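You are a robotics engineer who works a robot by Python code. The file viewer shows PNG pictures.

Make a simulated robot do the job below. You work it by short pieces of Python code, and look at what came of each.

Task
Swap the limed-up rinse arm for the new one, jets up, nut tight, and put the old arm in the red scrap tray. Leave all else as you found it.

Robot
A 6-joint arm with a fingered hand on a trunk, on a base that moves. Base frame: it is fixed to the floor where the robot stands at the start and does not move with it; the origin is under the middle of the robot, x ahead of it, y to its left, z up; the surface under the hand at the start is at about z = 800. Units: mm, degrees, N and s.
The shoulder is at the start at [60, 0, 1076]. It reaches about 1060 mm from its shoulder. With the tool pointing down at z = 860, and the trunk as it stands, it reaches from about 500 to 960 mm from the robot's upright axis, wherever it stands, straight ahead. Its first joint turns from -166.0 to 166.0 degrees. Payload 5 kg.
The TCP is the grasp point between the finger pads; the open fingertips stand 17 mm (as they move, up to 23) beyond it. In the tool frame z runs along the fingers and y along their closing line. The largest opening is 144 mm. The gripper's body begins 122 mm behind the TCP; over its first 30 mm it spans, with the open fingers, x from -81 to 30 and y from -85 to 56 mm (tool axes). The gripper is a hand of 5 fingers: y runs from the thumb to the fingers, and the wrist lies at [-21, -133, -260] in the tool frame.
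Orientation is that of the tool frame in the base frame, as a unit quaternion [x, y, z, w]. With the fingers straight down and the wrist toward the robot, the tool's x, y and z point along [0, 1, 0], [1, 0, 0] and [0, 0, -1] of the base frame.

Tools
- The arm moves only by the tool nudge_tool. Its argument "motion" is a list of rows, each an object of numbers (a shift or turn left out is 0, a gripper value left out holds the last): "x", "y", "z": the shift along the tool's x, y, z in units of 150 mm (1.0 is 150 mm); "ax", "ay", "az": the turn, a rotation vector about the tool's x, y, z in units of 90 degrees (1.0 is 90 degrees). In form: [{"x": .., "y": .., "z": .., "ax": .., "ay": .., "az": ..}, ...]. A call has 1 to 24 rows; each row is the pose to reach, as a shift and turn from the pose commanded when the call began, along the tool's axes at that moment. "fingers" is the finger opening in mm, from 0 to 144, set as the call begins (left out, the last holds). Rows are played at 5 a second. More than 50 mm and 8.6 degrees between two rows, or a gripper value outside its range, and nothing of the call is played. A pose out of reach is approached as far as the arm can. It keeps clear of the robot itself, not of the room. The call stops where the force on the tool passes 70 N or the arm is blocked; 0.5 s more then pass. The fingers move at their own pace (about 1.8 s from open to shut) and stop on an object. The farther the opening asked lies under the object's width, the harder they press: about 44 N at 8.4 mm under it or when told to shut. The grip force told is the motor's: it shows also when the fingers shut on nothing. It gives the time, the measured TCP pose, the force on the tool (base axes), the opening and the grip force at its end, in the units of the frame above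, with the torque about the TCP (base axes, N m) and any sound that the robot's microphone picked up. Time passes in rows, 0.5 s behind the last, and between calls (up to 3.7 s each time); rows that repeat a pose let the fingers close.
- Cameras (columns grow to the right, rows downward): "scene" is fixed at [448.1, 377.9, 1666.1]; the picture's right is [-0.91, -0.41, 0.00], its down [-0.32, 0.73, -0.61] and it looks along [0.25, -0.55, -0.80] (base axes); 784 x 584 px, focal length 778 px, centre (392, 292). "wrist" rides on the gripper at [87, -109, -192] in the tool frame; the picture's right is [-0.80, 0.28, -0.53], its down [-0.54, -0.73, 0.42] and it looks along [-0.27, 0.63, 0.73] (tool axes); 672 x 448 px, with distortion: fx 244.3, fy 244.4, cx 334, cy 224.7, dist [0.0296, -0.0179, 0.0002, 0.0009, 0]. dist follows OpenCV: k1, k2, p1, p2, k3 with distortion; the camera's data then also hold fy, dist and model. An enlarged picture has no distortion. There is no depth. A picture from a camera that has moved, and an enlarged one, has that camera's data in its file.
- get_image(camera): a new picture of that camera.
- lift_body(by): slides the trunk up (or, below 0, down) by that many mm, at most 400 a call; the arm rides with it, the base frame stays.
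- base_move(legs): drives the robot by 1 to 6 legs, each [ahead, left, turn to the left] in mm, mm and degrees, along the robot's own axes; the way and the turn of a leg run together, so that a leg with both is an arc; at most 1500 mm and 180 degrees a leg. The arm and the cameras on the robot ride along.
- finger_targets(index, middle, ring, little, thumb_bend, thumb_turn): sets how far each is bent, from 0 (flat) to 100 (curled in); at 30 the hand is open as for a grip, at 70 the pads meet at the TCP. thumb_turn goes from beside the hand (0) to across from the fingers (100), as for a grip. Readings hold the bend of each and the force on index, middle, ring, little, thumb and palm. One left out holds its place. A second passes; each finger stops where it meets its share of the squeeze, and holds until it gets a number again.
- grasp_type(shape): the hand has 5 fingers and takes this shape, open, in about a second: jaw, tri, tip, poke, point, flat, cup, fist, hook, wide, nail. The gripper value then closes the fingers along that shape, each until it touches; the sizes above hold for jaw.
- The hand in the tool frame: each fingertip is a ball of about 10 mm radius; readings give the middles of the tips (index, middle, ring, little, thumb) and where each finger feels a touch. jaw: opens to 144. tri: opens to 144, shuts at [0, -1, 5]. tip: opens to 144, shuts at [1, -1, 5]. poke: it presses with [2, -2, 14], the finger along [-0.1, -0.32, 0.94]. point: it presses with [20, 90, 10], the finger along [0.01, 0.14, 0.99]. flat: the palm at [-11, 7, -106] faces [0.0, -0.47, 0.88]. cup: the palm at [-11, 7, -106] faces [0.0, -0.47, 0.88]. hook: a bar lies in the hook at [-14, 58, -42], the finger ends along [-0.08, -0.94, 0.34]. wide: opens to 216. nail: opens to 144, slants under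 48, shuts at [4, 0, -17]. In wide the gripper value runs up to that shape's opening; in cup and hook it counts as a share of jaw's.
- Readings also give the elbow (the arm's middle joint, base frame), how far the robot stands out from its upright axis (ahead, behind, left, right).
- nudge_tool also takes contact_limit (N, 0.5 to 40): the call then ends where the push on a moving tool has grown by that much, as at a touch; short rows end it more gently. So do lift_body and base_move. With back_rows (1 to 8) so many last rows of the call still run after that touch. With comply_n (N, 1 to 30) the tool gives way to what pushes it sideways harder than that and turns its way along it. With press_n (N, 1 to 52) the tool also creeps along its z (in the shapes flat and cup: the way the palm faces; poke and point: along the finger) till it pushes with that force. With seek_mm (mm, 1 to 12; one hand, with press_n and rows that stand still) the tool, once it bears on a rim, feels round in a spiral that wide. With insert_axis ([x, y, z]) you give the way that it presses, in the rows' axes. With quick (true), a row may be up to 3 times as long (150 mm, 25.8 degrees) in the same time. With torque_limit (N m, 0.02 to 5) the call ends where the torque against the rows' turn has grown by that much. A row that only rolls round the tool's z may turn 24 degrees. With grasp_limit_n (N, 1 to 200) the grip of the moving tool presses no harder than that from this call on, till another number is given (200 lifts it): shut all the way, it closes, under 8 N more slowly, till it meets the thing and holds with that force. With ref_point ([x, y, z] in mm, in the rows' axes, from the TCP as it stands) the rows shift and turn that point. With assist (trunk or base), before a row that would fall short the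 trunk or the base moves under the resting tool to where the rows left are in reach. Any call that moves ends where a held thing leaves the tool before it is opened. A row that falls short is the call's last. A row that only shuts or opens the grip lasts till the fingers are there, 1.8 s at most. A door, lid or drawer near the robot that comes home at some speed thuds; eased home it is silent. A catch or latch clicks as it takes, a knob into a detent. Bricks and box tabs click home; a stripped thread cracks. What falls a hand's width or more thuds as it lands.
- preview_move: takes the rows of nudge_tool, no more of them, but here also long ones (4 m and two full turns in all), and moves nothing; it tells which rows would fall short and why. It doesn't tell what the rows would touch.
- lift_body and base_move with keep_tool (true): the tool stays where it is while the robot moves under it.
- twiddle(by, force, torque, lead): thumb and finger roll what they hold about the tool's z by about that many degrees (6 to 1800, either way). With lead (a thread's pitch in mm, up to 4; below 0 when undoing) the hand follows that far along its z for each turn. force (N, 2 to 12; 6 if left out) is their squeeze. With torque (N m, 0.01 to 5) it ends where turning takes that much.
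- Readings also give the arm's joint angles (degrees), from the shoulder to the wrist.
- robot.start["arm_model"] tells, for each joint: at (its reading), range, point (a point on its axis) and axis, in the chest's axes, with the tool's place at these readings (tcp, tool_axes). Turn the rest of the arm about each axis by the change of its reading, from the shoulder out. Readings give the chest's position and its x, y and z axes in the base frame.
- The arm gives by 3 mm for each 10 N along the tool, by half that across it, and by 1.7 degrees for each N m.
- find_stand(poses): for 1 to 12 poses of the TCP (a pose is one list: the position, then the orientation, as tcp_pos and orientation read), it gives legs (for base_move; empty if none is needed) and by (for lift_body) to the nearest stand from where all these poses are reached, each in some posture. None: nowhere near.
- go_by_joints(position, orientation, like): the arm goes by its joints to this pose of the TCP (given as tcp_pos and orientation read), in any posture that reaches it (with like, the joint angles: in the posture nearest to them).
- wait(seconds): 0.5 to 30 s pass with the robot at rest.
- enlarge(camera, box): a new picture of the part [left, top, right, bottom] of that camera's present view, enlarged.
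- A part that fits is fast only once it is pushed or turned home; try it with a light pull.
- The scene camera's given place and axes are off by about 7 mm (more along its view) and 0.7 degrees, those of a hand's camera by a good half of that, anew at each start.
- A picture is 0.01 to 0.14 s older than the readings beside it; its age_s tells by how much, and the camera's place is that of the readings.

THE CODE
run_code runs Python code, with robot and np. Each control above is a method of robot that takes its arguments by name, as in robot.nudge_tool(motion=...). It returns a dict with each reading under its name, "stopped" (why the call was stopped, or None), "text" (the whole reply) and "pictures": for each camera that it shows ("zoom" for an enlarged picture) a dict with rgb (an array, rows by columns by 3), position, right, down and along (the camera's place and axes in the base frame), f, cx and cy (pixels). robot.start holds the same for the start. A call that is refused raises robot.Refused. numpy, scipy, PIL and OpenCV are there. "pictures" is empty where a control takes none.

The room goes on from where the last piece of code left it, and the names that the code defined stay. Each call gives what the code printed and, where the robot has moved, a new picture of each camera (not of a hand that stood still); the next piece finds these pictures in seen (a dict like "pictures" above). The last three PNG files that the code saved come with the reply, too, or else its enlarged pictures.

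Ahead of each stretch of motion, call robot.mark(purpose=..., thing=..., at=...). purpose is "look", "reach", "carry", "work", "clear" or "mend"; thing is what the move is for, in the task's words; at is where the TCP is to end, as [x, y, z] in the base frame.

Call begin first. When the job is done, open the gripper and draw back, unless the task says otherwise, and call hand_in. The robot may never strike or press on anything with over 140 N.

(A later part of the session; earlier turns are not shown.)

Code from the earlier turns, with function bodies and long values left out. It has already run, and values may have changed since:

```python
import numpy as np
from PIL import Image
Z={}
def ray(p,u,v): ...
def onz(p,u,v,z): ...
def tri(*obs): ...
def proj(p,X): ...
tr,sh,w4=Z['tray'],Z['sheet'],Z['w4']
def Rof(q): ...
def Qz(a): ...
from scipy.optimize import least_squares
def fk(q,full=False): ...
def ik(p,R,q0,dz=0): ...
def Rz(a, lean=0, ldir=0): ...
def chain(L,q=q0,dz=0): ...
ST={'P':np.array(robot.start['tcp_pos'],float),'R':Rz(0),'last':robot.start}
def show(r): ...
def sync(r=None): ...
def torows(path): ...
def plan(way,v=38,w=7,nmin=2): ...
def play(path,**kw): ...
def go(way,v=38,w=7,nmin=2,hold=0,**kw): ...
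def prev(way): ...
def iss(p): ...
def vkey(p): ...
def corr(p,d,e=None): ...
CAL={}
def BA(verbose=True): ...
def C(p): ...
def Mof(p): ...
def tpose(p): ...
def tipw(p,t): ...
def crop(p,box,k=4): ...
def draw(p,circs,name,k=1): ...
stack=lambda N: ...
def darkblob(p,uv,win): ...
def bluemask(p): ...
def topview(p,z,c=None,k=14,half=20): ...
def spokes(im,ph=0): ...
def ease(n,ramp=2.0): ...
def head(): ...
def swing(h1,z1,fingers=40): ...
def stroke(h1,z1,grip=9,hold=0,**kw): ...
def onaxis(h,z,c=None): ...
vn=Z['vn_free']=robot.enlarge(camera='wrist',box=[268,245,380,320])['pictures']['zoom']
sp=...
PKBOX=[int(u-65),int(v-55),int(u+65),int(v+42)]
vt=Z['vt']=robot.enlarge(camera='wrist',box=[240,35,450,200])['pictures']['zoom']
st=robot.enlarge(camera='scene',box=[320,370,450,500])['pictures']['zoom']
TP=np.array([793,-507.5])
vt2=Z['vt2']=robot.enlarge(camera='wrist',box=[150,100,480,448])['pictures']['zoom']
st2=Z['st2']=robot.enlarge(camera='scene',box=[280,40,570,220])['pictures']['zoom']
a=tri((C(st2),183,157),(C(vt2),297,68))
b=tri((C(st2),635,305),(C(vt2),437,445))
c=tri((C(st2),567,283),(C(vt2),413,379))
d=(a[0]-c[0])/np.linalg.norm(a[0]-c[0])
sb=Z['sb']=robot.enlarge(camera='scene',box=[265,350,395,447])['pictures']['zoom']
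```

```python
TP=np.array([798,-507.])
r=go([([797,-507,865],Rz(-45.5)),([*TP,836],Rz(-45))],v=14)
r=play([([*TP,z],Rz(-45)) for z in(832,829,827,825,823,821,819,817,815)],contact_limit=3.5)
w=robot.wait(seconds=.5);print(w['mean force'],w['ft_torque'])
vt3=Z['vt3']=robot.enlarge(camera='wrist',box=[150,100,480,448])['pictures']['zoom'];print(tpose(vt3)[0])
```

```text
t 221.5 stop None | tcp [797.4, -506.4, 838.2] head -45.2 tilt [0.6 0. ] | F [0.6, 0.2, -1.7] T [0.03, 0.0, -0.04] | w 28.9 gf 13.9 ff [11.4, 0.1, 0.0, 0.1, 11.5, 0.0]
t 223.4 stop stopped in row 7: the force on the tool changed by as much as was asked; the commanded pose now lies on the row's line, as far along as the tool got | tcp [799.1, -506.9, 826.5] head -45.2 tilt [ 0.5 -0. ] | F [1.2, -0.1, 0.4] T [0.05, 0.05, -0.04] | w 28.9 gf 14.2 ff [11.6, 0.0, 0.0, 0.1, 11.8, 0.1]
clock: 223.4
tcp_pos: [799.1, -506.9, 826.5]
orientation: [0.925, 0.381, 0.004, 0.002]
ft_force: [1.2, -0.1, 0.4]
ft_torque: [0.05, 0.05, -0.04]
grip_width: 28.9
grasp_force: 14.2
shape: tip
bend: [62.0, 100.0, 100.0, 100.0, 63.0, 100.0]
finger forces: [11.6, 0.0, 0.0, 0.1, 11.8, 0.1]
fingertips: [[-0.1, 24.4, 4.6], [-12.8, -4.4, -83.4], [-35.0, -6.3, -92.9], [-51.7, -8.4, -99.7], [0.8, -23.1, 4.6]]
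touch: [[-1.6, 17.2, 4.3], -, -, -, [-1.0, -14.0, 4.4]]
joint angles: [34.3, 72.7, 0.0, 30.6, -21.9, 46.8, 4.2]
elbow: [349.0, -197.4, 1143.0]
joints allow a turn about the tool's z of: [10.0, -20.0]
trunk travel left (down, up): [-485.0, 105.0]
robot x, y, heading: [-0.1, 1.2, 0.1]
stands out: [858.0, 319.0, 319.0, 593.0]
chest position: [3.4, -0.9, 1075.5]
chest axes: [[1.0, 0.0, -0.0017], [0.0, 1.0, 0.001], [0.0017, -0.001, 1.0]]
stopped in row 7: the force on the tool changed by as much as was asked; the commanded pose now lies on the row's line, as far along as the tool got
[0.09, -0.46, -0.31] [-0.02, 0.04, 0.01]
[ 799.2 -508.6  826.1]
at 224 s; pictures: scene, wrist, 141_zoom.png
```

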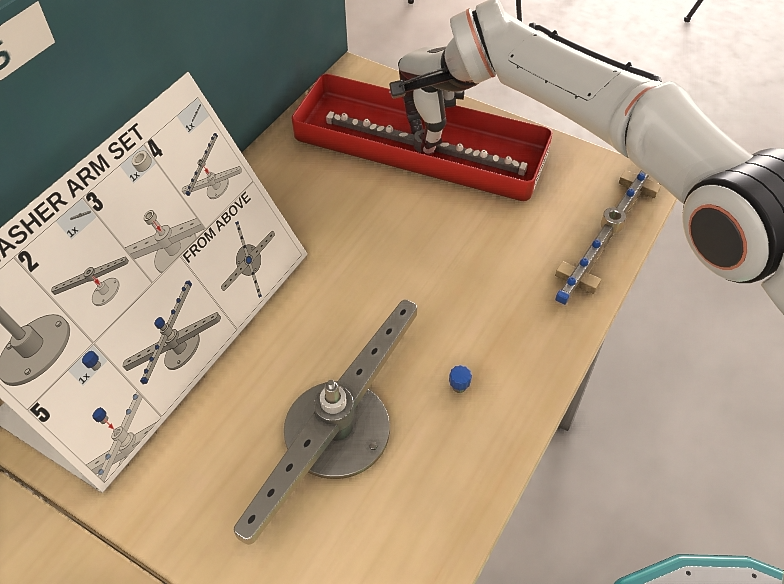

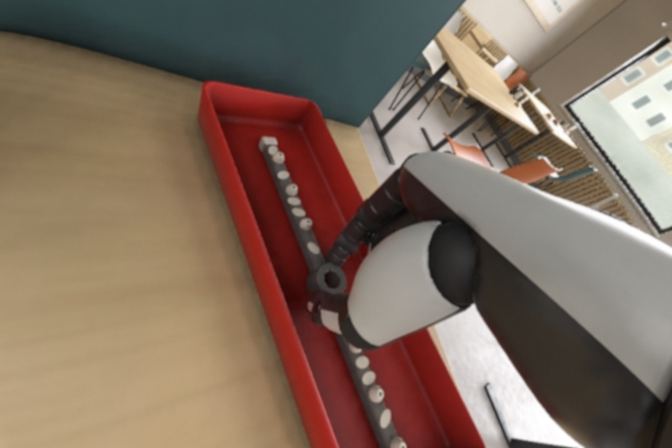

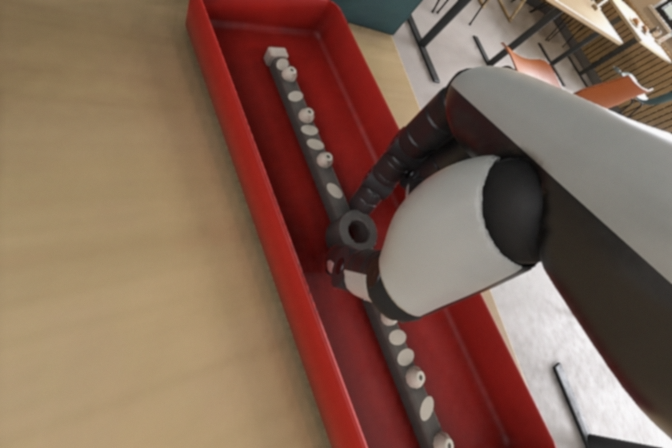

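```python
NH=np.array([475.5,-453.1,838.0])
q=np.array(ST['last']['joint angles'])
chain([('up',[790,-505,905],Rz(-42)),('mid',[620,-475,925],Rz(-22)),('ab',[*NH[:2],875],Rz(-10)),('g',[*NH[:2],834],Rz(-10)),('up',[*NH[:2],900],Rz(-10)),('m',[570,-250,965],Rz(20)),('sp',[700,1,960],Rz(63))],q)
ST['R']=Rz(-45);ST['P']=np.array([798.3,-507.3,824.8])
robot.mark(purpose='clear',thing='limed-up rinse arm',at=[796,-507,875])
P=ST['P'].copy()
r=play([(P,Rz(-45)),(P+[0,0,5],Rz(-45)),(P+[-1,0,20],Rz(-45)),(P+[-3,0,50],Rz(-45))],fingers=48)
robot.mark(purpose='reach',thing='new rinse arm',at=[475.5,-453.1,834.5])
r=go([([770,-503,915],Rz(-40)),([600,-472,920],Rz(-19)),([490,-455,895],Rz(-10.5)),([*NH[:2],872],Rz(-10))],v=32,fingers=54)
vn1=Z['vn1']=robot.enlarge(camera='wrist',box=[240,245,370,345])['pictures']['zoom'];print(tpose(vn1)[0],r['joint angles'])
vn2=Z['vn2']=robot.enlarge(camera='wrist',box=[150,130,450,448])['pictures']['zoom']
draw(vn1,[(NH,16,(255,0,0)),(NH,9,(255,255,0)),(NH-[0,0,20],16,(255,0,255))],'d1.png',1.5)
Image.fromarray(vn2['rgb']).save('d2.png')
for k in('nj1','nj2','nj3'): print(k,proj(C(vn2),CAL['X'][k]))
```

```text
up           [ 35.   66.8   0.   30.5 -20.1  53.7  -4.5] 0.0 0.0
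mid          [ 46.   35.2   0.   82.6  19.4  35.8 -53.8] 0.0 0.0
ab           [ 58.1  26.8   0.  104.   42.4  39.8 -99.1] 0.0 0.0
g            [  58.1   30.9    0.   104.6   49.1   36.7 -105.4] 0.0 0.0
up           [ 58.1  24.6   0.  103.3  38.5  42.  -95.8] 0.0 0.0
m            [  38.8   15.6    0.   105.9   30.2   54.8 -101.4] 0.0 0.0
sp           [  12.    32.3    0.    82.1   21.    72.8 -114.1] 0.0 0.0
t 226.2 stop None | tcp [794.8, -505.8, 876.6] head -45.3 tilt [0.6 0. ] | F [0.2, -0.3, -0.3] T [0.0, 0.04, -0.01] | w 48.7 gf 0.0 ff [0.0, 0.0, 0.0, 0.1, 0.1, 0.0]
t 229.8 stop None | tcp [475.1, -452.1, 872.0] head -10.2 tilt [0.1 0.4] | F [0.0, -0.1, -0.2] T [-0.01, -0.02, 0.0] | w 53.7 gf 0.1 ff [0.0, 0.1, 0.1, 0.0, 0.0, 0.1]
[ 475.9 -451.2  870.3] [58.1, 26.9, 0.0, 104.3, 43.1, 39.5, -99.6]
nj1 [283.9 182.7]
nj2 [230.  151.6]
nj3 [170.3 118.5]
at 230 s; pictures: scene, wrist, d1.png, d2.png
```

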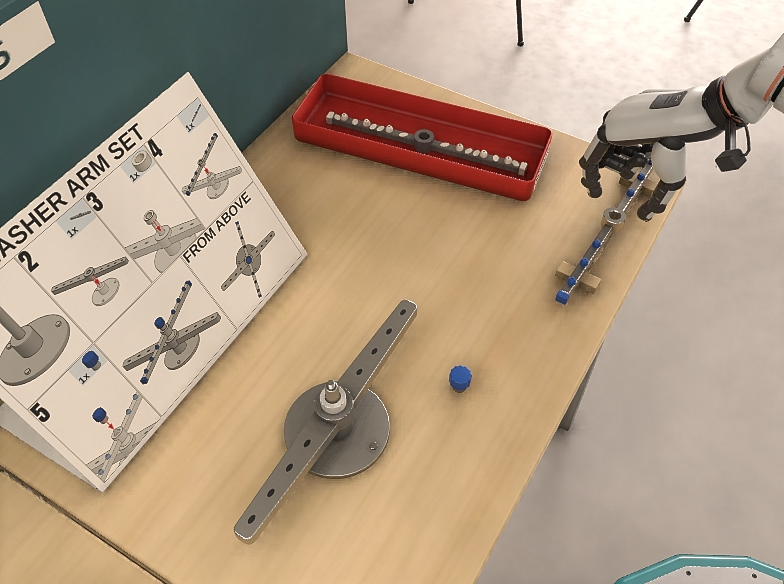

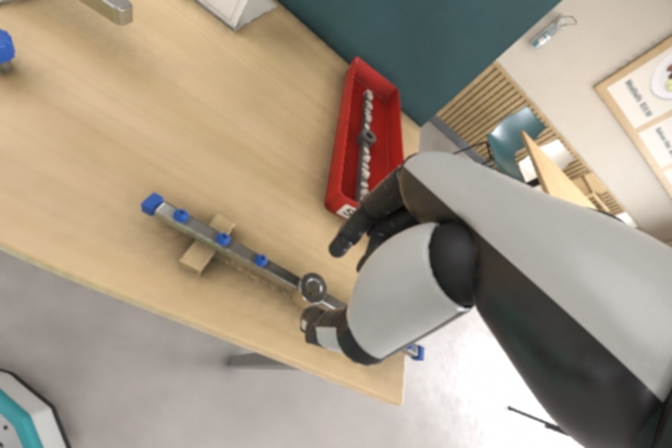

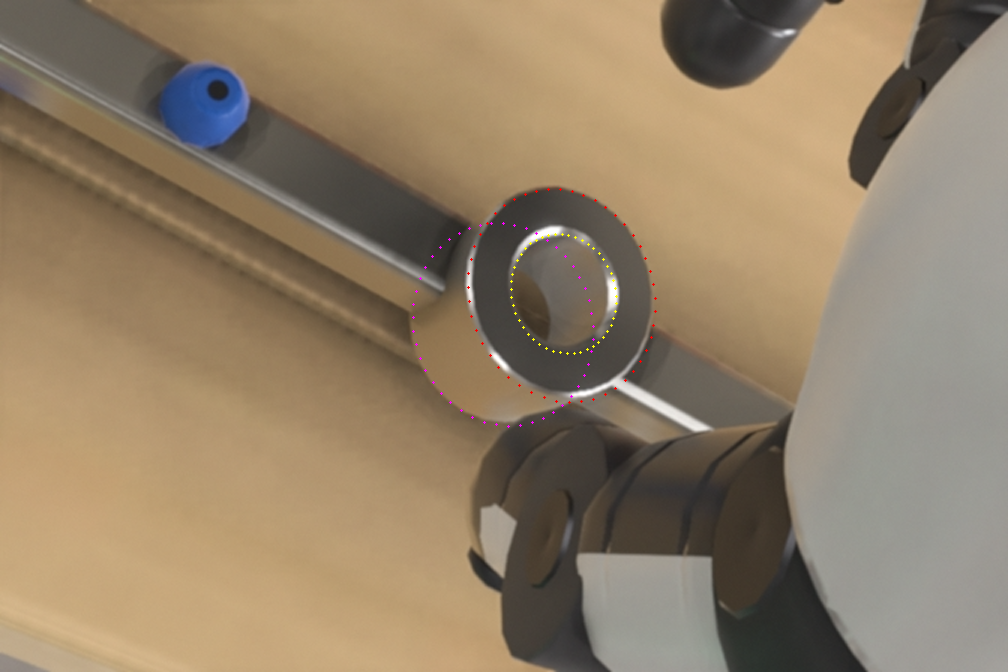

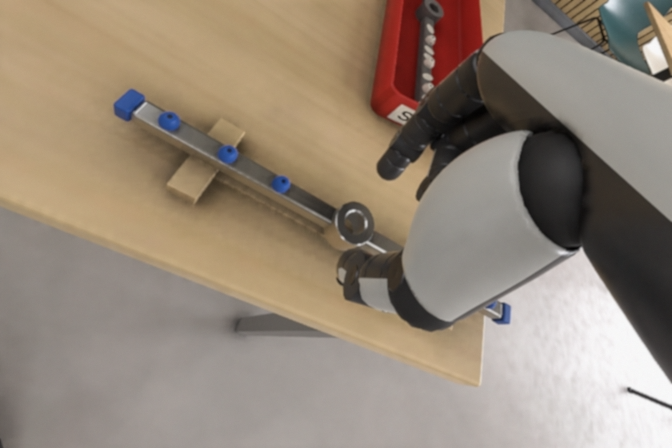

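```python
X=onz(C(vn1),562/1.5,291/1.5,838);print(X)
ST['P']=np.array([475.6,-451.7,871.2])
GP=np.array([X[0],X[1],835.0])
r=go([(GP+[0,0,15],Rz(-10)),(GP,Rz(-10))],v=12,fingers=48)
r=play([(GP,Rz(-10))]*2,fingers=0,grasp_limit_n=15);print(r['fingertips'],r.get('touch'),r.get('mean force'))
vg3=Z['vg3']=robot.enlarge(camera='wrist',box=[240,235,380,335])['pictures']['zoom'];print(tpose(vg3)[0])
robot.mark(purpose='carry',thing='new rinse arm',at=[700.5,0.8,903])
r=play([(GP+[0,0,d],Rz(-10)) for d in(3,10,22,38,50)])
vg4=Z['vg4']=robot.enlarge(camera='wrist',box=[240,235,380,335])['pictures']['zoom']
vg5=Z['vg5']=robot.enlarge(camera='wrist',box=[150,130,450,448])['pictures']['zoom']
```

```text
[ 475.6 -452.7  838. ]
t 230.9 stop None | tcp [475.5, -453.2, 835.5] head -10.2 tilt [0.1 0.4] | F [0.1, -0.5, -0.4] T [0.02, -0.02, 0.01] | w 50.1 gf 0.1 ff [0.1, 0.1, 0.1, 0.0, 0.0, 0.0]
t 233.0 stop None | tcp [475.5, -454.5, 837.7] head -10.3 tilt [0.1 0.1] | F [0.0, -0.2, -0.1] T [0.02, -0.01, -0.02] | w 27.8 gf 15.0 ff [12.8, 0.1, 0.0, 0.0, 13.0, 0.0]
[[1.3, 23.2, 5.9], [-11.2, -5.5, -77.2], [-35.1, -8.7, -86.7], [-52.1, -9.9, -96.3], [-0.6, -24.0, 4.0]] [[0.2, 15.8, 5.2], None, None, None, [-1.6, -16.2, 3.9]] [0.0, 0.2, 0.26]
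[ 475.8 -453.5  834.9]
t 234.5 stop None | tcp [473.9, -453.1, 886.7] head -10.2 tilt [0.1 0.2] | F [-0.5, -0.7, -0.9] T [0.04, -0.01, -0.03] | w 27.7 gf 14.6 ff [12.6, 0.0, 0.0, 0.1, 12.6, 0.0]
at 235 s; pictures: scene, wrist, 150_zoom.png, 152_zoom.png, 153_zoom.png
```

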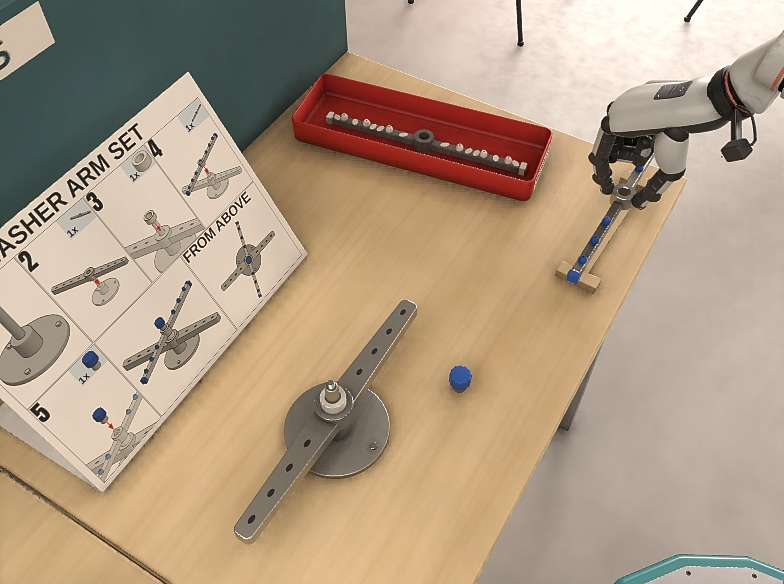

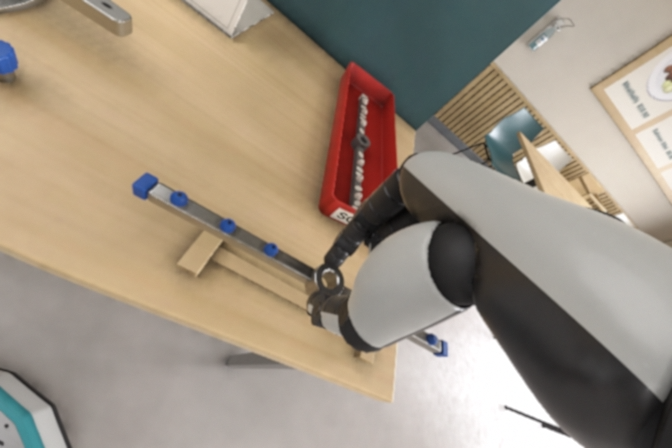

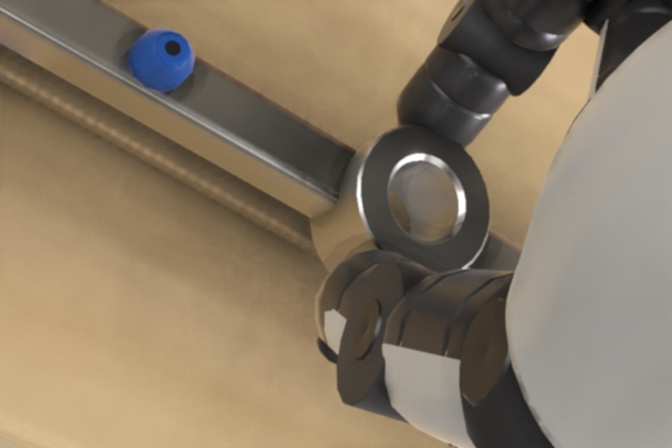

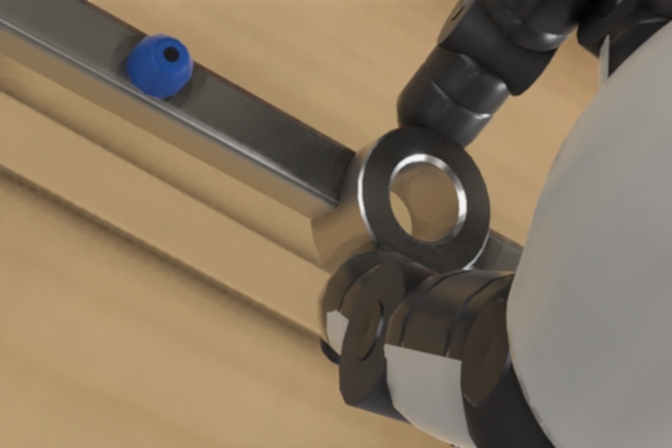

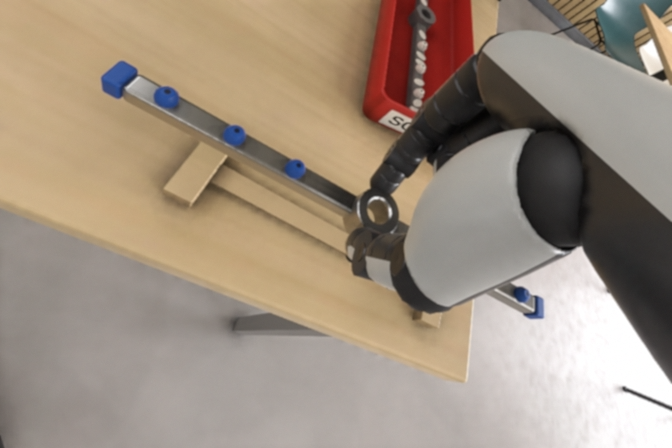

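```python
r=go([([505,-385,945],Rz(-1)),([610,-160,968],Rz(36)),([690,-12,960],Rz(60)),([700.2,0.9,941],Rz(63))],v=30,w=5)
vi=Z['vi']=robot.enlarge(camera='wrist',box=[260,240,372,330])['pictures']['zoom'];print(tpose(vi)[0])
vi2=Z['vi2']=robot.enlarge(camera='wrist',box=[150,130,450,448])['pictures']['zoom']
si=Z['si']=robot.enlarge(camera='scene',box=[265,335,395,432])['pictures']['zoom']
si2=Z['si2']=robot.enlarge(camera='scene',box=[220,260,460,520])['pictures']['zoom']
Image.fromarray(vi['rgb']).save('d1.png');Image.fromarray(si['rgb']).save('d2.png');Image.fromarray(vi2['rgb']).save('d3.png')
```

```text
t 239.5 stop None | tcp [699.1, -2.5, 943.2] head 63.1 tilt [0.4 0.1] | F [-0.2, -0.5, -2.7] T [0.02, 0.03, -0.03] | w 27.7 gf 14.9 ff [12.3, 0.1, 0.1, 0.1, 12.2, 0.0]
[699.5  -1.4 942.5]
at 240 s; pictures: scene, wrist, d1.png, d2.png, d3.png
```

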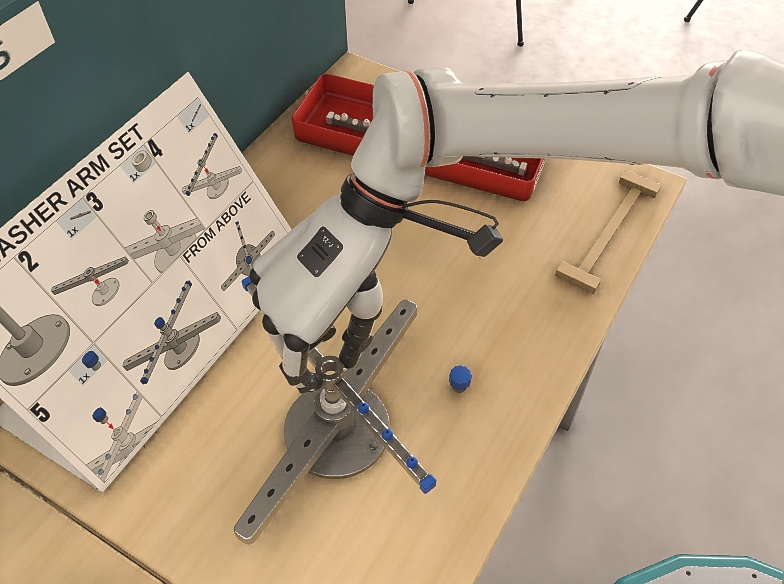

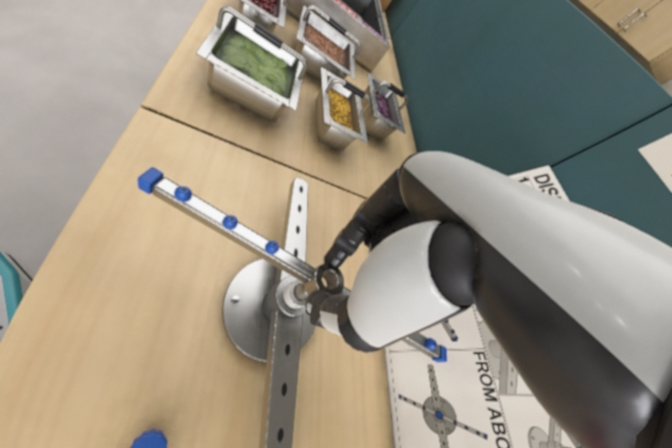

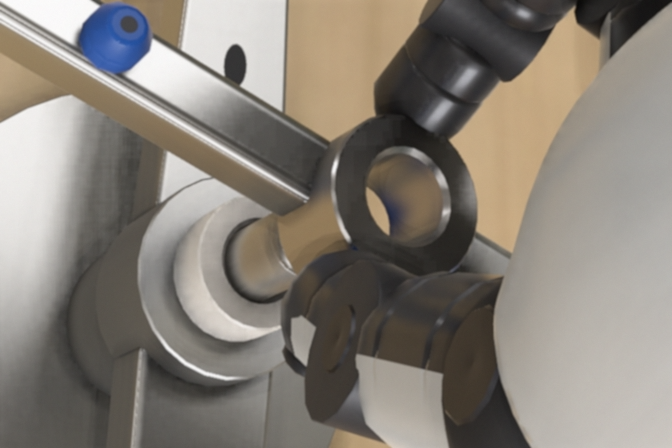

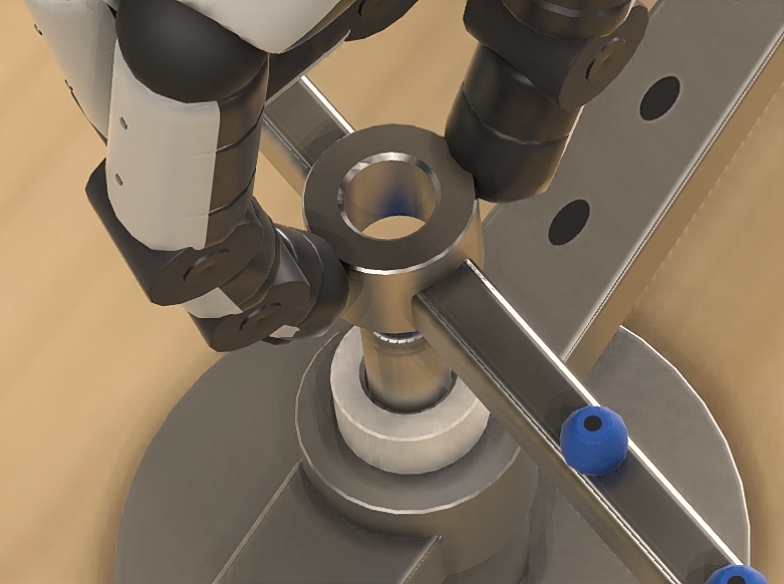

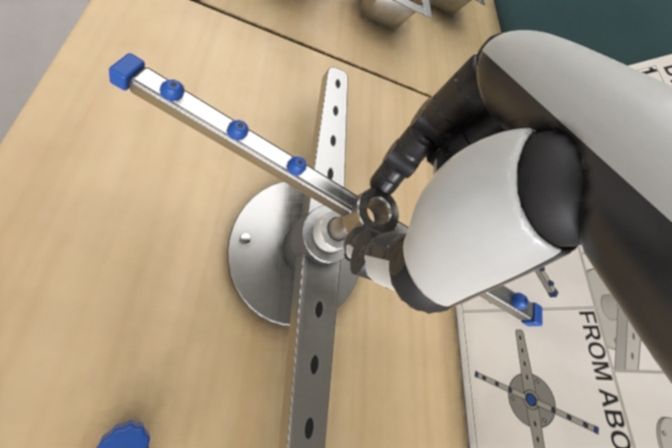

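```python
np.set_printoptions(precision=1,suppress=True)
# refine this wrist view against the fixed wash-arm holes
obs=[]
for k in('wh3','wh4','wh2','wl1','wl2','wl3'):
    uv=proj(C(vi2),CAL['X'][k]);b=darkblob(vi2,uv,9);print(k,uv,b)
    if b and np.linalg.norm(b[0]-uv)<4: obs.append((CAL['X'][k],b[0]-.3))
s=least_squares(lambda e:np.r_[e/[.8,.8,.8,.15,.15,.15],np.concatenate([(proj(corr(vi2,CAL['w'],e),X)-uv)/.4 for X,uv in obs])],np.zeros(6))
print(s.x,s.fun[6:]*.4);CAL['E'][vkey(vi2)]=s.x
Hn,e=tri((C(si),390,197),(C(vi),405,195));print('hub top',Hn,e)
print('stud top (scene, z=915)',onz(C(sb),397,193,915),'old hub top',onz(C(sp),402,344,905.7))
J=[]
for k,uvw in(('jetA1',(300,162)),('jetA2',(240,125)),('jetA3',(174,85))):
    bw=darkblob(vi2,uvw,3);uv=proj(C(si2),CAL['X'][k]+[0,0,40]);print(uv,bw)
Image.fromarray(si2['rgb']).save('d3.png')
AXS=np.array([700.5,0.8,0])
cs=[(AXS+[0,0,885.7],14.3,(255,0,0)),(AXS+[0,0,885.7],8.7,(255,255,0)),(AXS+[0,0,873.7],21,(255,0,255)),(Hn,16,(0,255,0)),(Hn,9.5,(0,255,255))]
draw(vi,cs,'d1.png',1.5);draw(si,cs,'d2.png',1.3);
```

```text
wh3 [315.4 363.7] (array([314.5, 364.9]), np.int32(105))
wh4 [319.7 308.5] (array([319.1, 309.6]), np.int32(77))
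wh2 [310.  427.2] (array([309.2, 427.9]), np.int32(125))
wl1 [338.2  83.3] (array([338. ,  83.8]), np.int32(28))
wl2 [336.1 110.4] (array([335.7, 110.8]), np.int32(34))
wl3 [333.7 140.2] (array([333.3, 140.8]), np.int32(40))
[ 0.4 -0.3  0.2  0.   0.  -0.1] [ 0.1 -0.3 -0.  -0.2 -0.   0.3 -0.1  0.1  0.1  0.1 -0.  -0. ]
hub top [700.7  -1.3 943.7] [0.1, 0.1]
stud top (scene, z=915) [700.9  -0.1 915. ] old hub top [700.1   0.8 905.7]
[443.  329.9] (array([300.5, 162.3]), np.int32(10))
[496.3 388.9] (array([240.5, 125.5]), np.int32(11))
[552.9 452.5] (array([173.5,  84.5]), np.int32(13))
at 240 s; pictures: d3.png, d1.png, d2.png
```

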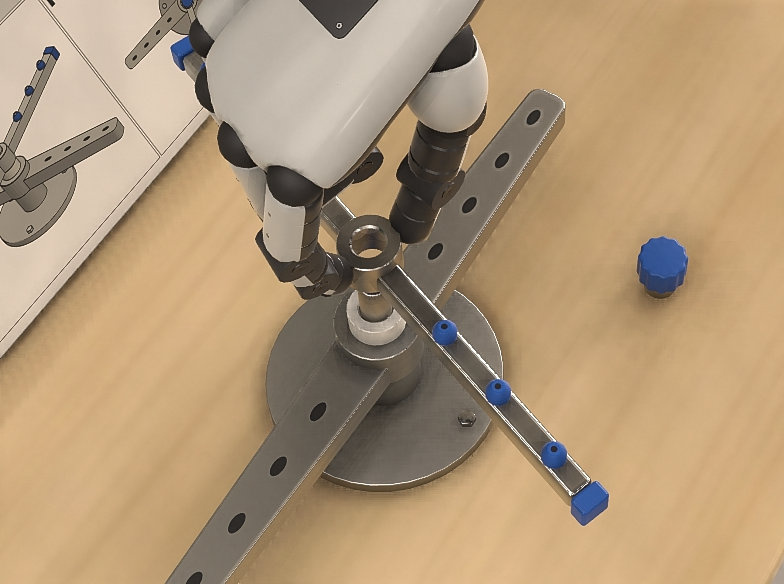

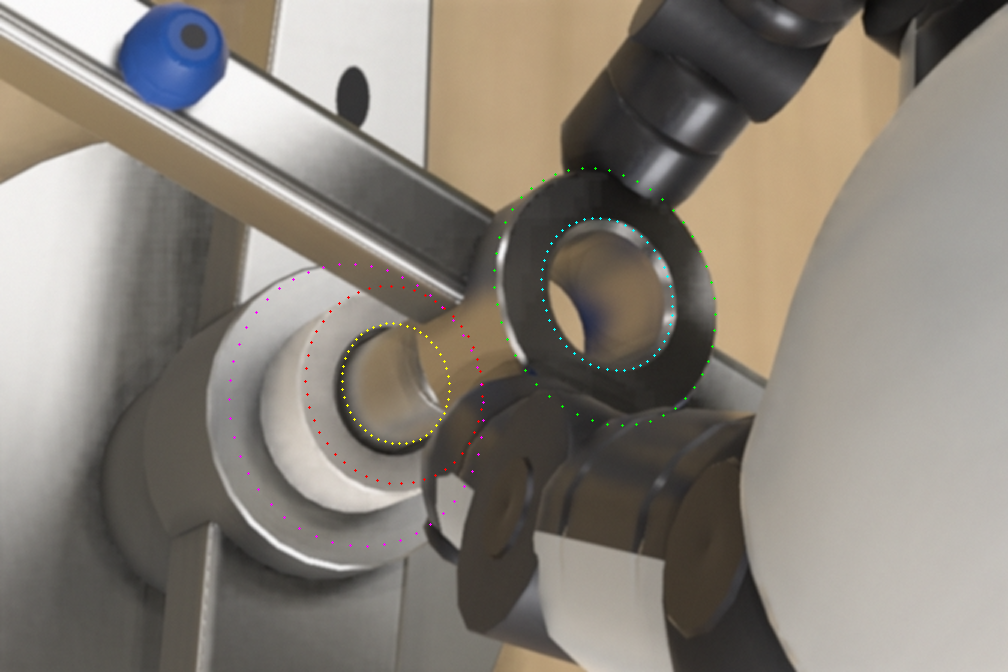

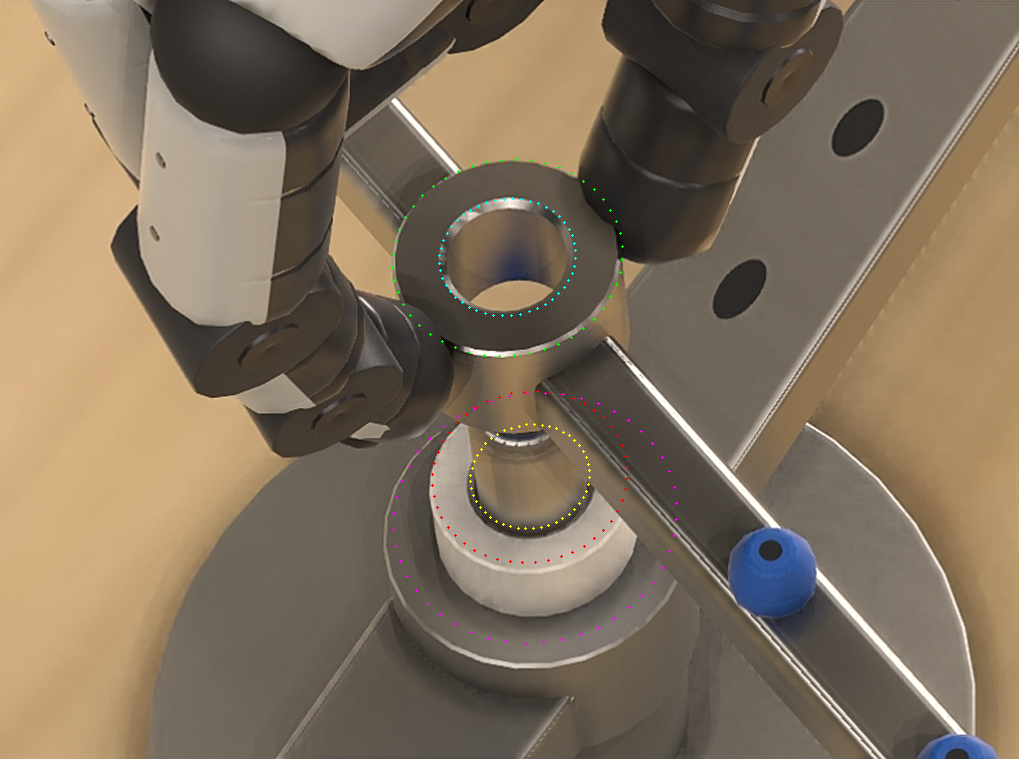

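```python
Sp,e=tri((C(si),533/1.3,484/1.3),(C(vi),391/1.5,391/1.5));print('spacer top',Sp,e)
j1=tri((C(si2),444,326),(C(vi2),300.2,162))[0];j3=tri((C(si2),554,449),(C(vi2),173.2,84.2))[0];d=j3-Hn;print(j1,j3,'dir',np.degrees(np.arctan2(d[1],d[0])),'tilt',np.degrees(d[2]/140))
dxy=np.array([700.4,0.5])-Hn[:2]
dxy=(dxy+(Sp[:2]-Hn[:2]))/2;print(dxy)
P=ST['P'].copy();IP=P[:2]+dxy
zs=[939,936,932,928,924,921,918,915,912,909,906,904,902,900.5,899,897.5,896]
r=play([([*IP,z],Rz(63)) for z in zs],contact_limit=5)
w=robot.wait(seconds=.5);print(w['mean force'],w['ft_torque'],w['tcp_pos'])
vj=Z['vj']=robot.enlarge(camera='wrist',box=[260,240,372,330])['pictures']['zoom'];print(tpose(vj)[0])
sj=Z['sj']=robot.enlarge(camera='scene',box=[265,335,395,432])['pictures']['zoom']
```

```text
spacer top [700.7   0.3 882.8] [0.3, 0.3]
[647.5  25.9 944.4] [575.9  62.2 944.7] dir 153.03707532283357 tilt 0.40052742924165424
[-0.2  1.7]
t 243.3 stop stopped in row 17: the force on the tool changed by as much as was asked; the commanded pose now lies on the row's line, as far along as the tool got | tcp [699.1, 1.2, 904.8] head 63.0 tilt [0.3 0.3] | F [-0.1, 0.0, 1.0] T [-0.03, 0.0, 0.01] | w 27.1 gf 15.2 ff [12.9, 0.0, 0.0, 0.1, 12.9, 0.1]
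clock: 243.3
tcp_pos: [699.1, 1.2, 904.8]
orientation: [0.233, 0.972, 0.003, 0.002]
ft_force: [-0.1, 0.0, 1.0]
ft_torque: [-0.03, 0.0, 0.01]
grip_width: 27.1
grasp_force: 15.2
shape: tip
bend: [62.0, 100.0, 100.0, 100.0, 63.0, 100.0]
finger forces: [12.9, 0.0, 0.0, 0.1, 12.9, 0.1]
fingertips: [[0.4, 23.1, 4.9], [-12.4, -3.3, -82.8], [-35.6, -6.0, -93.7], [-52.7, -8.6, -99.6], [1.6, -23.3, 4.3]]
touch: [[-1.3, 16.0, 5.6], -, -, -, [-1.6, -16.0, 4.1]]
joint angles: [12.2, 35.2, 0.0, 85.7, 26.0, 66.9, -117.9]
elbow: [291.2, -51.0, 1342.4]
joints allow a turn about the tool's z of: [50.0, -50.0]
trunk travel left (down, up): [-485.0, 105.0]
robot x, y, heading: [-0.1, 1.2, 0.1]
stands out: [792.0, 319.0, 319.0, 319.0]
chest position: [1.8, -0.1, 1075.3]
chest axes: [[1.0, 0.0001, -0.0014], [-0.0001, 1.0, -0.0002], [0.0014, 0.0002, 1.0]]
stopped in row 17: the force on the tool changed by as much as was asked; the commanded pose now lies on the row's line, as far along as the tool got
[-0.55, 0.28, 0.97] [0.01, -0.01, -0.01] [699.1, 1.2, 904.7]
[699.3   0.6 903.8]
at 244 s; pictures: scene, wrist, 163_zoom.png, 164_zoom.png
```

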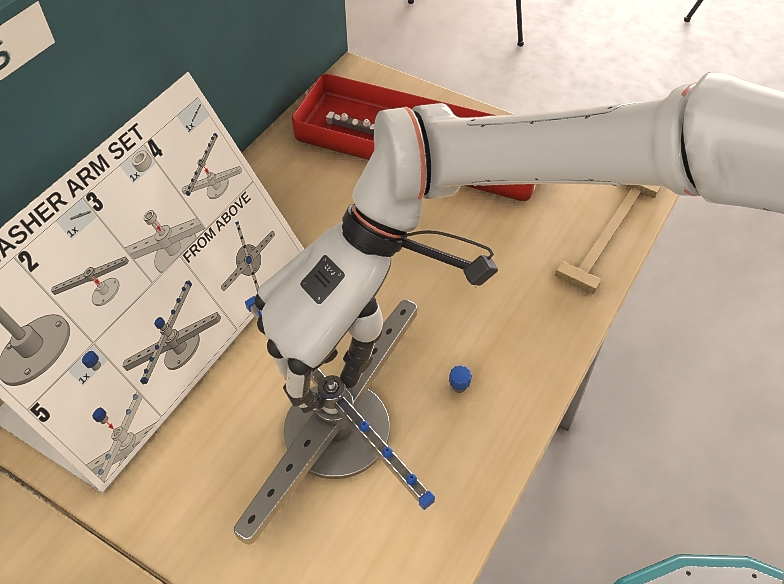

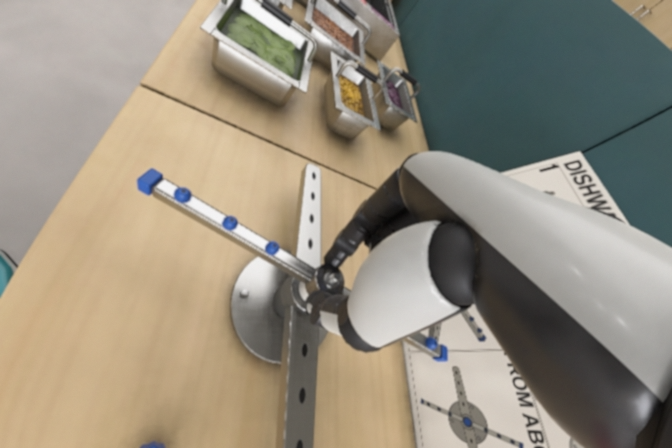

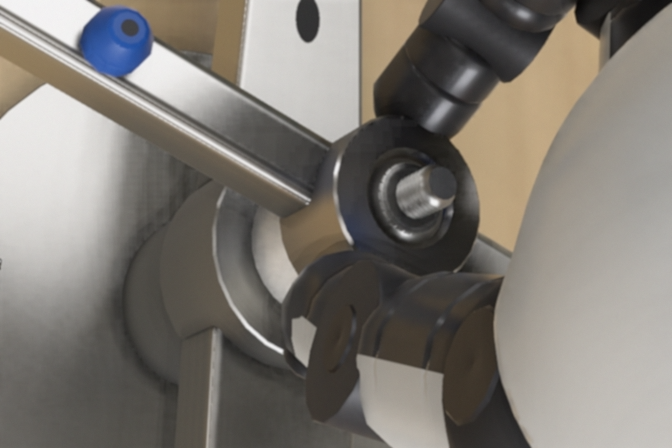

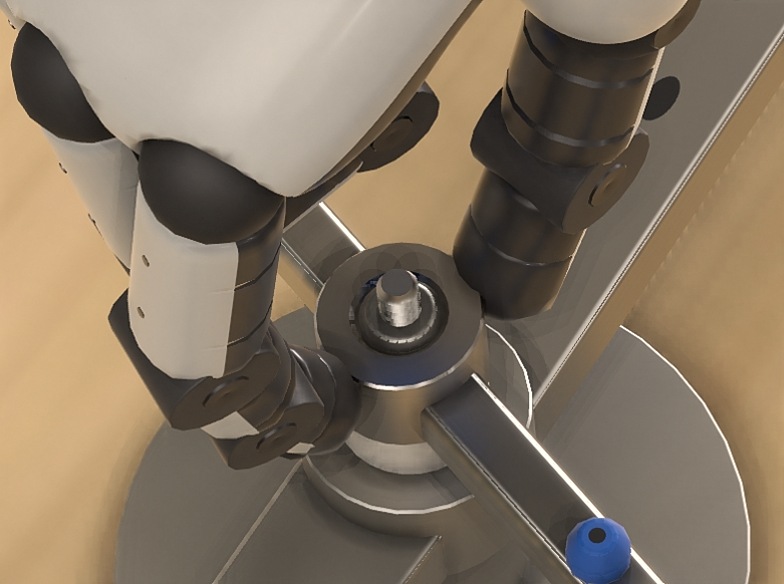

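```python
ST['R']=Rz(63);ST['P']=np.array([699.4,0.9,903.5])
robot.mark(purpose='clear',thing='new rinse arm',at=[699.4,0.9,945])
P=ST['P'].copy()
r=play([(P,Rz(63)),(P+[0,0,4],Rz(63)),(P+[0,0,18],Rz(63)),(P+[0,0,40],Rz(63))],fingers=50)
robot.mark(purpose='reach',thing='nut',at=[585,-115,830])
r=go([([665,-38,952],Rz(62)),([596,-105,915],Rz(60)),([585,-115.5,866],Rz(60))],v=26)
vk=Z['vk']=robot.enlarge(camera='wrist',box=[250,245,362,335])['pictures']['zoom'];print(tpose(vk)[0],r['joint angles'])
sk=Z['sk']=robot.enlarge(camera='scene',box=PKBOX)['pictures']['zoom']
NP=onz(C(Z['spk2']),399,311,833);print(NP)
cs=[(NP,13.5,(255,255,0)),(NP-[0,0,16],13.5,(0,255,0)),(NP-[0,0,31.5],8,(255,0,0))]
draw(vk,cs,'d1.png',1.5);draw(sk,cs,'d2.png',1.3);
```

```text
t 246.1 stop None | tcp [699.5, 2.2, 944.2] head 63.1 tilt [0.4 0. ] | F [0.6, -1.1, -0.5] T [-0.01, -0.01, 0.0] | w 49.9 gf 0.0 ff [0.1, 0.0, 0.0, 0.0, 0.1, 0.0]
t 248.7 stop None | tcp [585.1, -115.1, 866.6] head 59.7 tilt [0.2 0.2] | F [0.8, -0.2, 0.8] T [-0.01, -0.02, -0.04] | w 49.9 gf 0.0 ff [0.0, 0.1, 0.0, 0.1, 0.0, 0.0]
[ 585.5 -116.4  865.1] [27.0, 27.8, 0.0, 103.8, 28.5, 65.9, -134.3]
[ 584.9 -115.7  833. ]
at 249 s; pictures: scene, wrist, d1.png, d2.png
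```

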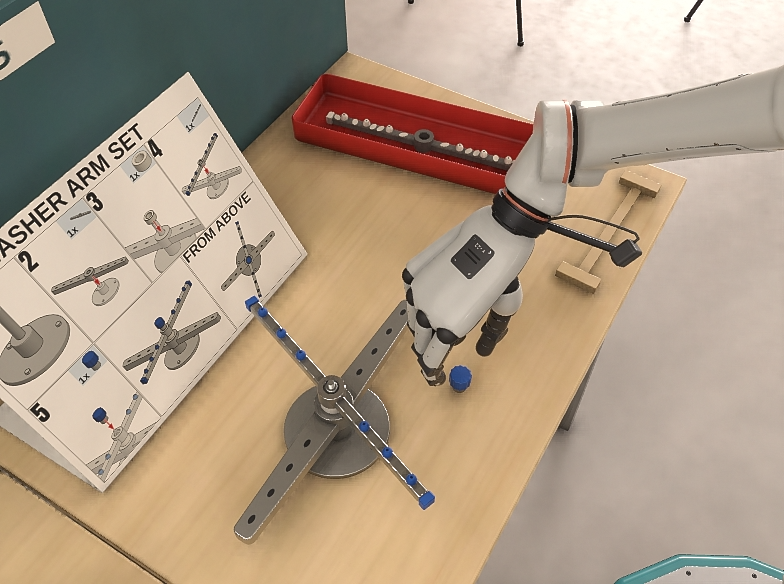

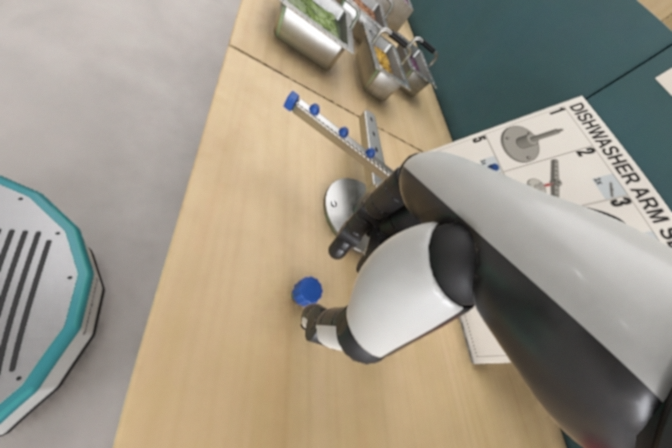

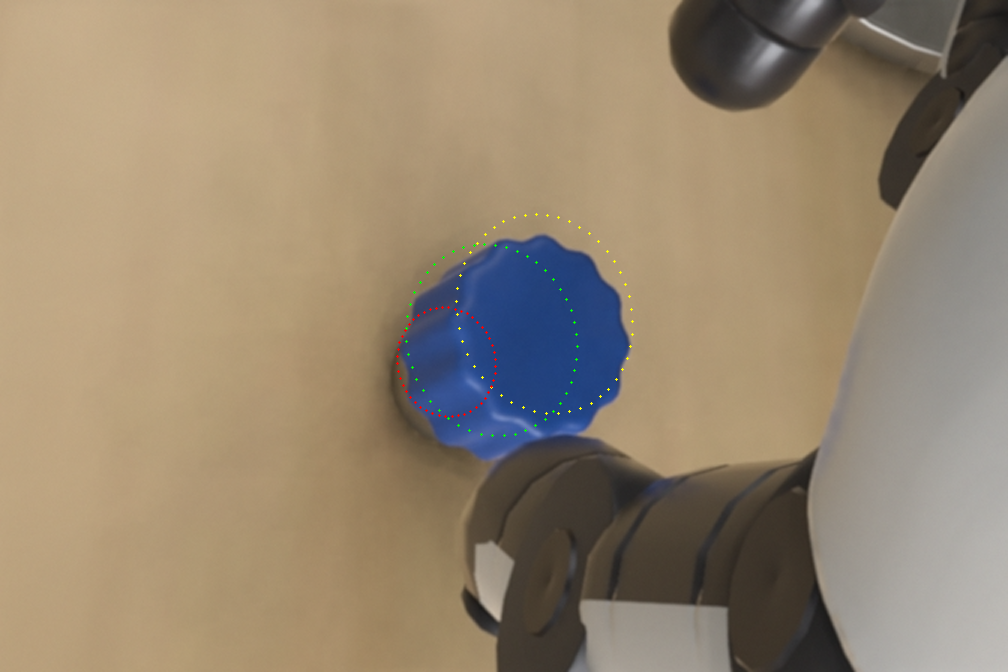

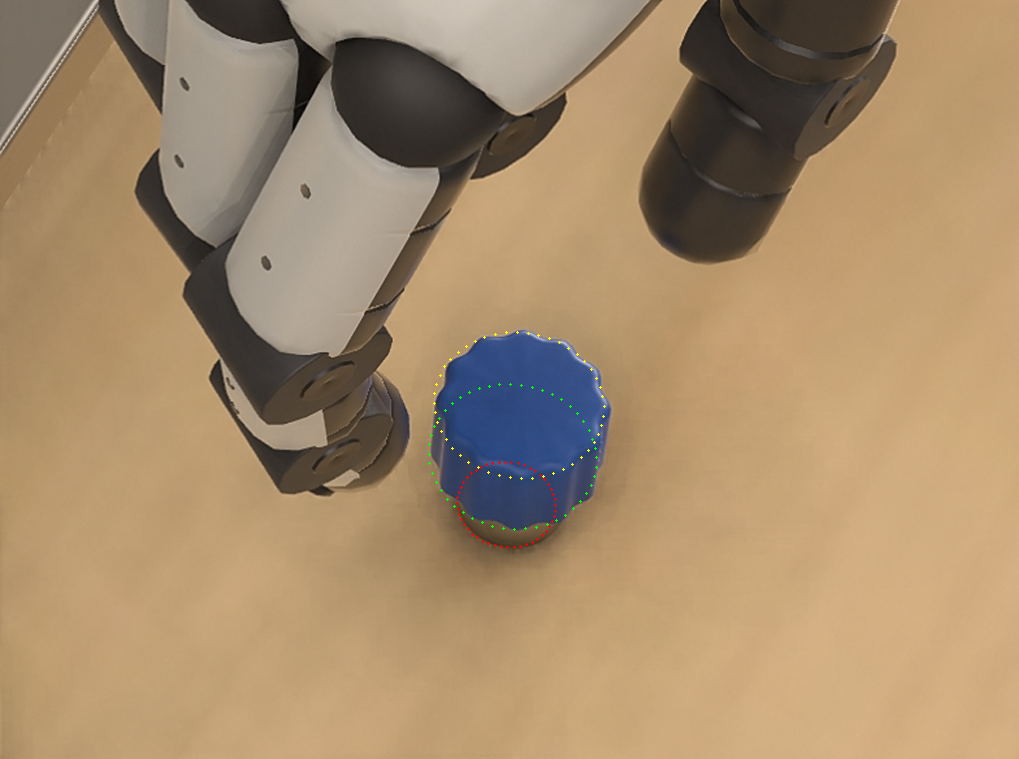

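```python
Pk,Rk=tpose(vk);X=onz(corr(vk,CAL['w']),541/1.5,335/1.5,Pk[2]-33);rel=Rk.T@(X-Pk);print(X,rel,Rk[:2,2]*57.3)
rr=ST['last'];ft=rr['fingertips'];print(ft[0],ft[4])
th=onz(C(sk),707/1.3,198/1.3,866-3.8);print('thumb seen',th,'by reading',np.array(rr['tcp_pos'])+Rof(rr['orientation'])@np.array(ft[4]))
print('nut by scene',onz(C(sk),521/1.3,404/1.3,833),'tri',tri((C(sk),521/1.3,404/1.3),(corr(vk,CAL['w']),541/1.5,335/1.5)))
```

```text
[ 584.1 -118.7  832.1] [ 0.1 -2.7 33. ] [ 0.2 -0.1]
[-0.3, 35.4, 6.1] [0.7, -36.3, 3.3]
thumb seen [ 566.7 -145.8  862.2] by reading [ 566.2 -146.1  863.1]
nut by scene [ 584.6 -115.9  833. ] tri (array([ 585.3, -118.1,  829.6]), [0.2, 0.2])
at 249 s; pictures: none, as the robot has not moved
```

```python
GP=ST['P']+[-.7,-1.4,-36.2]
r=go([(GP+[0,0,15],Rz(60)),(GP,Rz(60))],v=12,fingers=42)
r=play([(GP,Rz(60))]*2,fingers=0,grasp_limit_n=10);print(r['fingertips'],r.get('touch'),r.get('mean force'))
vk2=Z['vk2']=robot.enlarge(camera='wrist',box=[268,245,380,320])['pictures']['zoom'];print(tpose(vk2)[0])
robot.mark(purpose='carry',thing='nut',at=[700,1,943])
r=go([(GP+[0,0,30],Rz(60)),([605,-95,935],Rz(66)),([680,-20,970],Rz(84)),([699.7,1.0,954],Rz(90))],v=28,w=5)
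vl=Z['vl']=robot.enlarge(camera='wrist',box=[268,245,380,320])['pictures']['zoom'];print(tpose(vl)[0])
vl2=Z['vl2']=robot.enlarge(camera='wrist',box=[200,150,440,440])['pictures']['zoom']
sl=Z['sl']=robot.enlarge(camera='scene',box=[265,330,395,427])['pictures']['zoom']
Image.fromarray(np.vstack([np.hstack([vn['rgb'],vk2['rgb']]),np.hstack([vl['rgb'],vl2['rgb']])])).save('d1.png');Image.fromarray(sl['rgb']).save('d2.png')
```

```text
t 250.1 stop None | tcp [584.6, -116.7, 829.0] head 59.7 tilt [0.2 0.2] | F [0.0, -0.3, -0.3] T [0.01, 0.03, 0.01] | w 40.0 gf 0.2 ff [0.0, 0.0, 0.1, 0.0, 0.0, 0.0]
t 251.8 stop None | tcp [584.6, -116.7, 828.9] head 59.7 tilt [0.2 0.2] | F [0.1, 0.5, -1.5] T [-0.04, 0.0, 0.0] | w 20.2 gf 9.9 ff [9.2, 0.0, 0.0, 0.1, 9.2, 0.1]
[[1.0, 17.7, 5.2], [-11.2, -4.8, -77.5], [-35.0, -9.5, -87.8], [-51.5, -9.4, -96.7], [0.6, -22.8, 3.5]] [[1.1, 10.9, 6.4], None, None, None, [-0.1, -15.0, 4.4]] [-0.21, 0.1, 0.15]
[ 584.7 -116.2  828.7]
t 254.6 stop None | tcp [699.3, 0.3, 956.6] head 90.0 tilt [0.2 0.1] | F [-0.3, 0.6, 0.3] T [-0.03, 0.0, 0.04] | w 19.4 gf 9.6 ff [9.4, 0.1, 0.0, 0.0, 9.4, 0.0]
[699.1   0.5 954.7]
at 255 s; pictures: scene, wrist, d1.png, d2.png
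```

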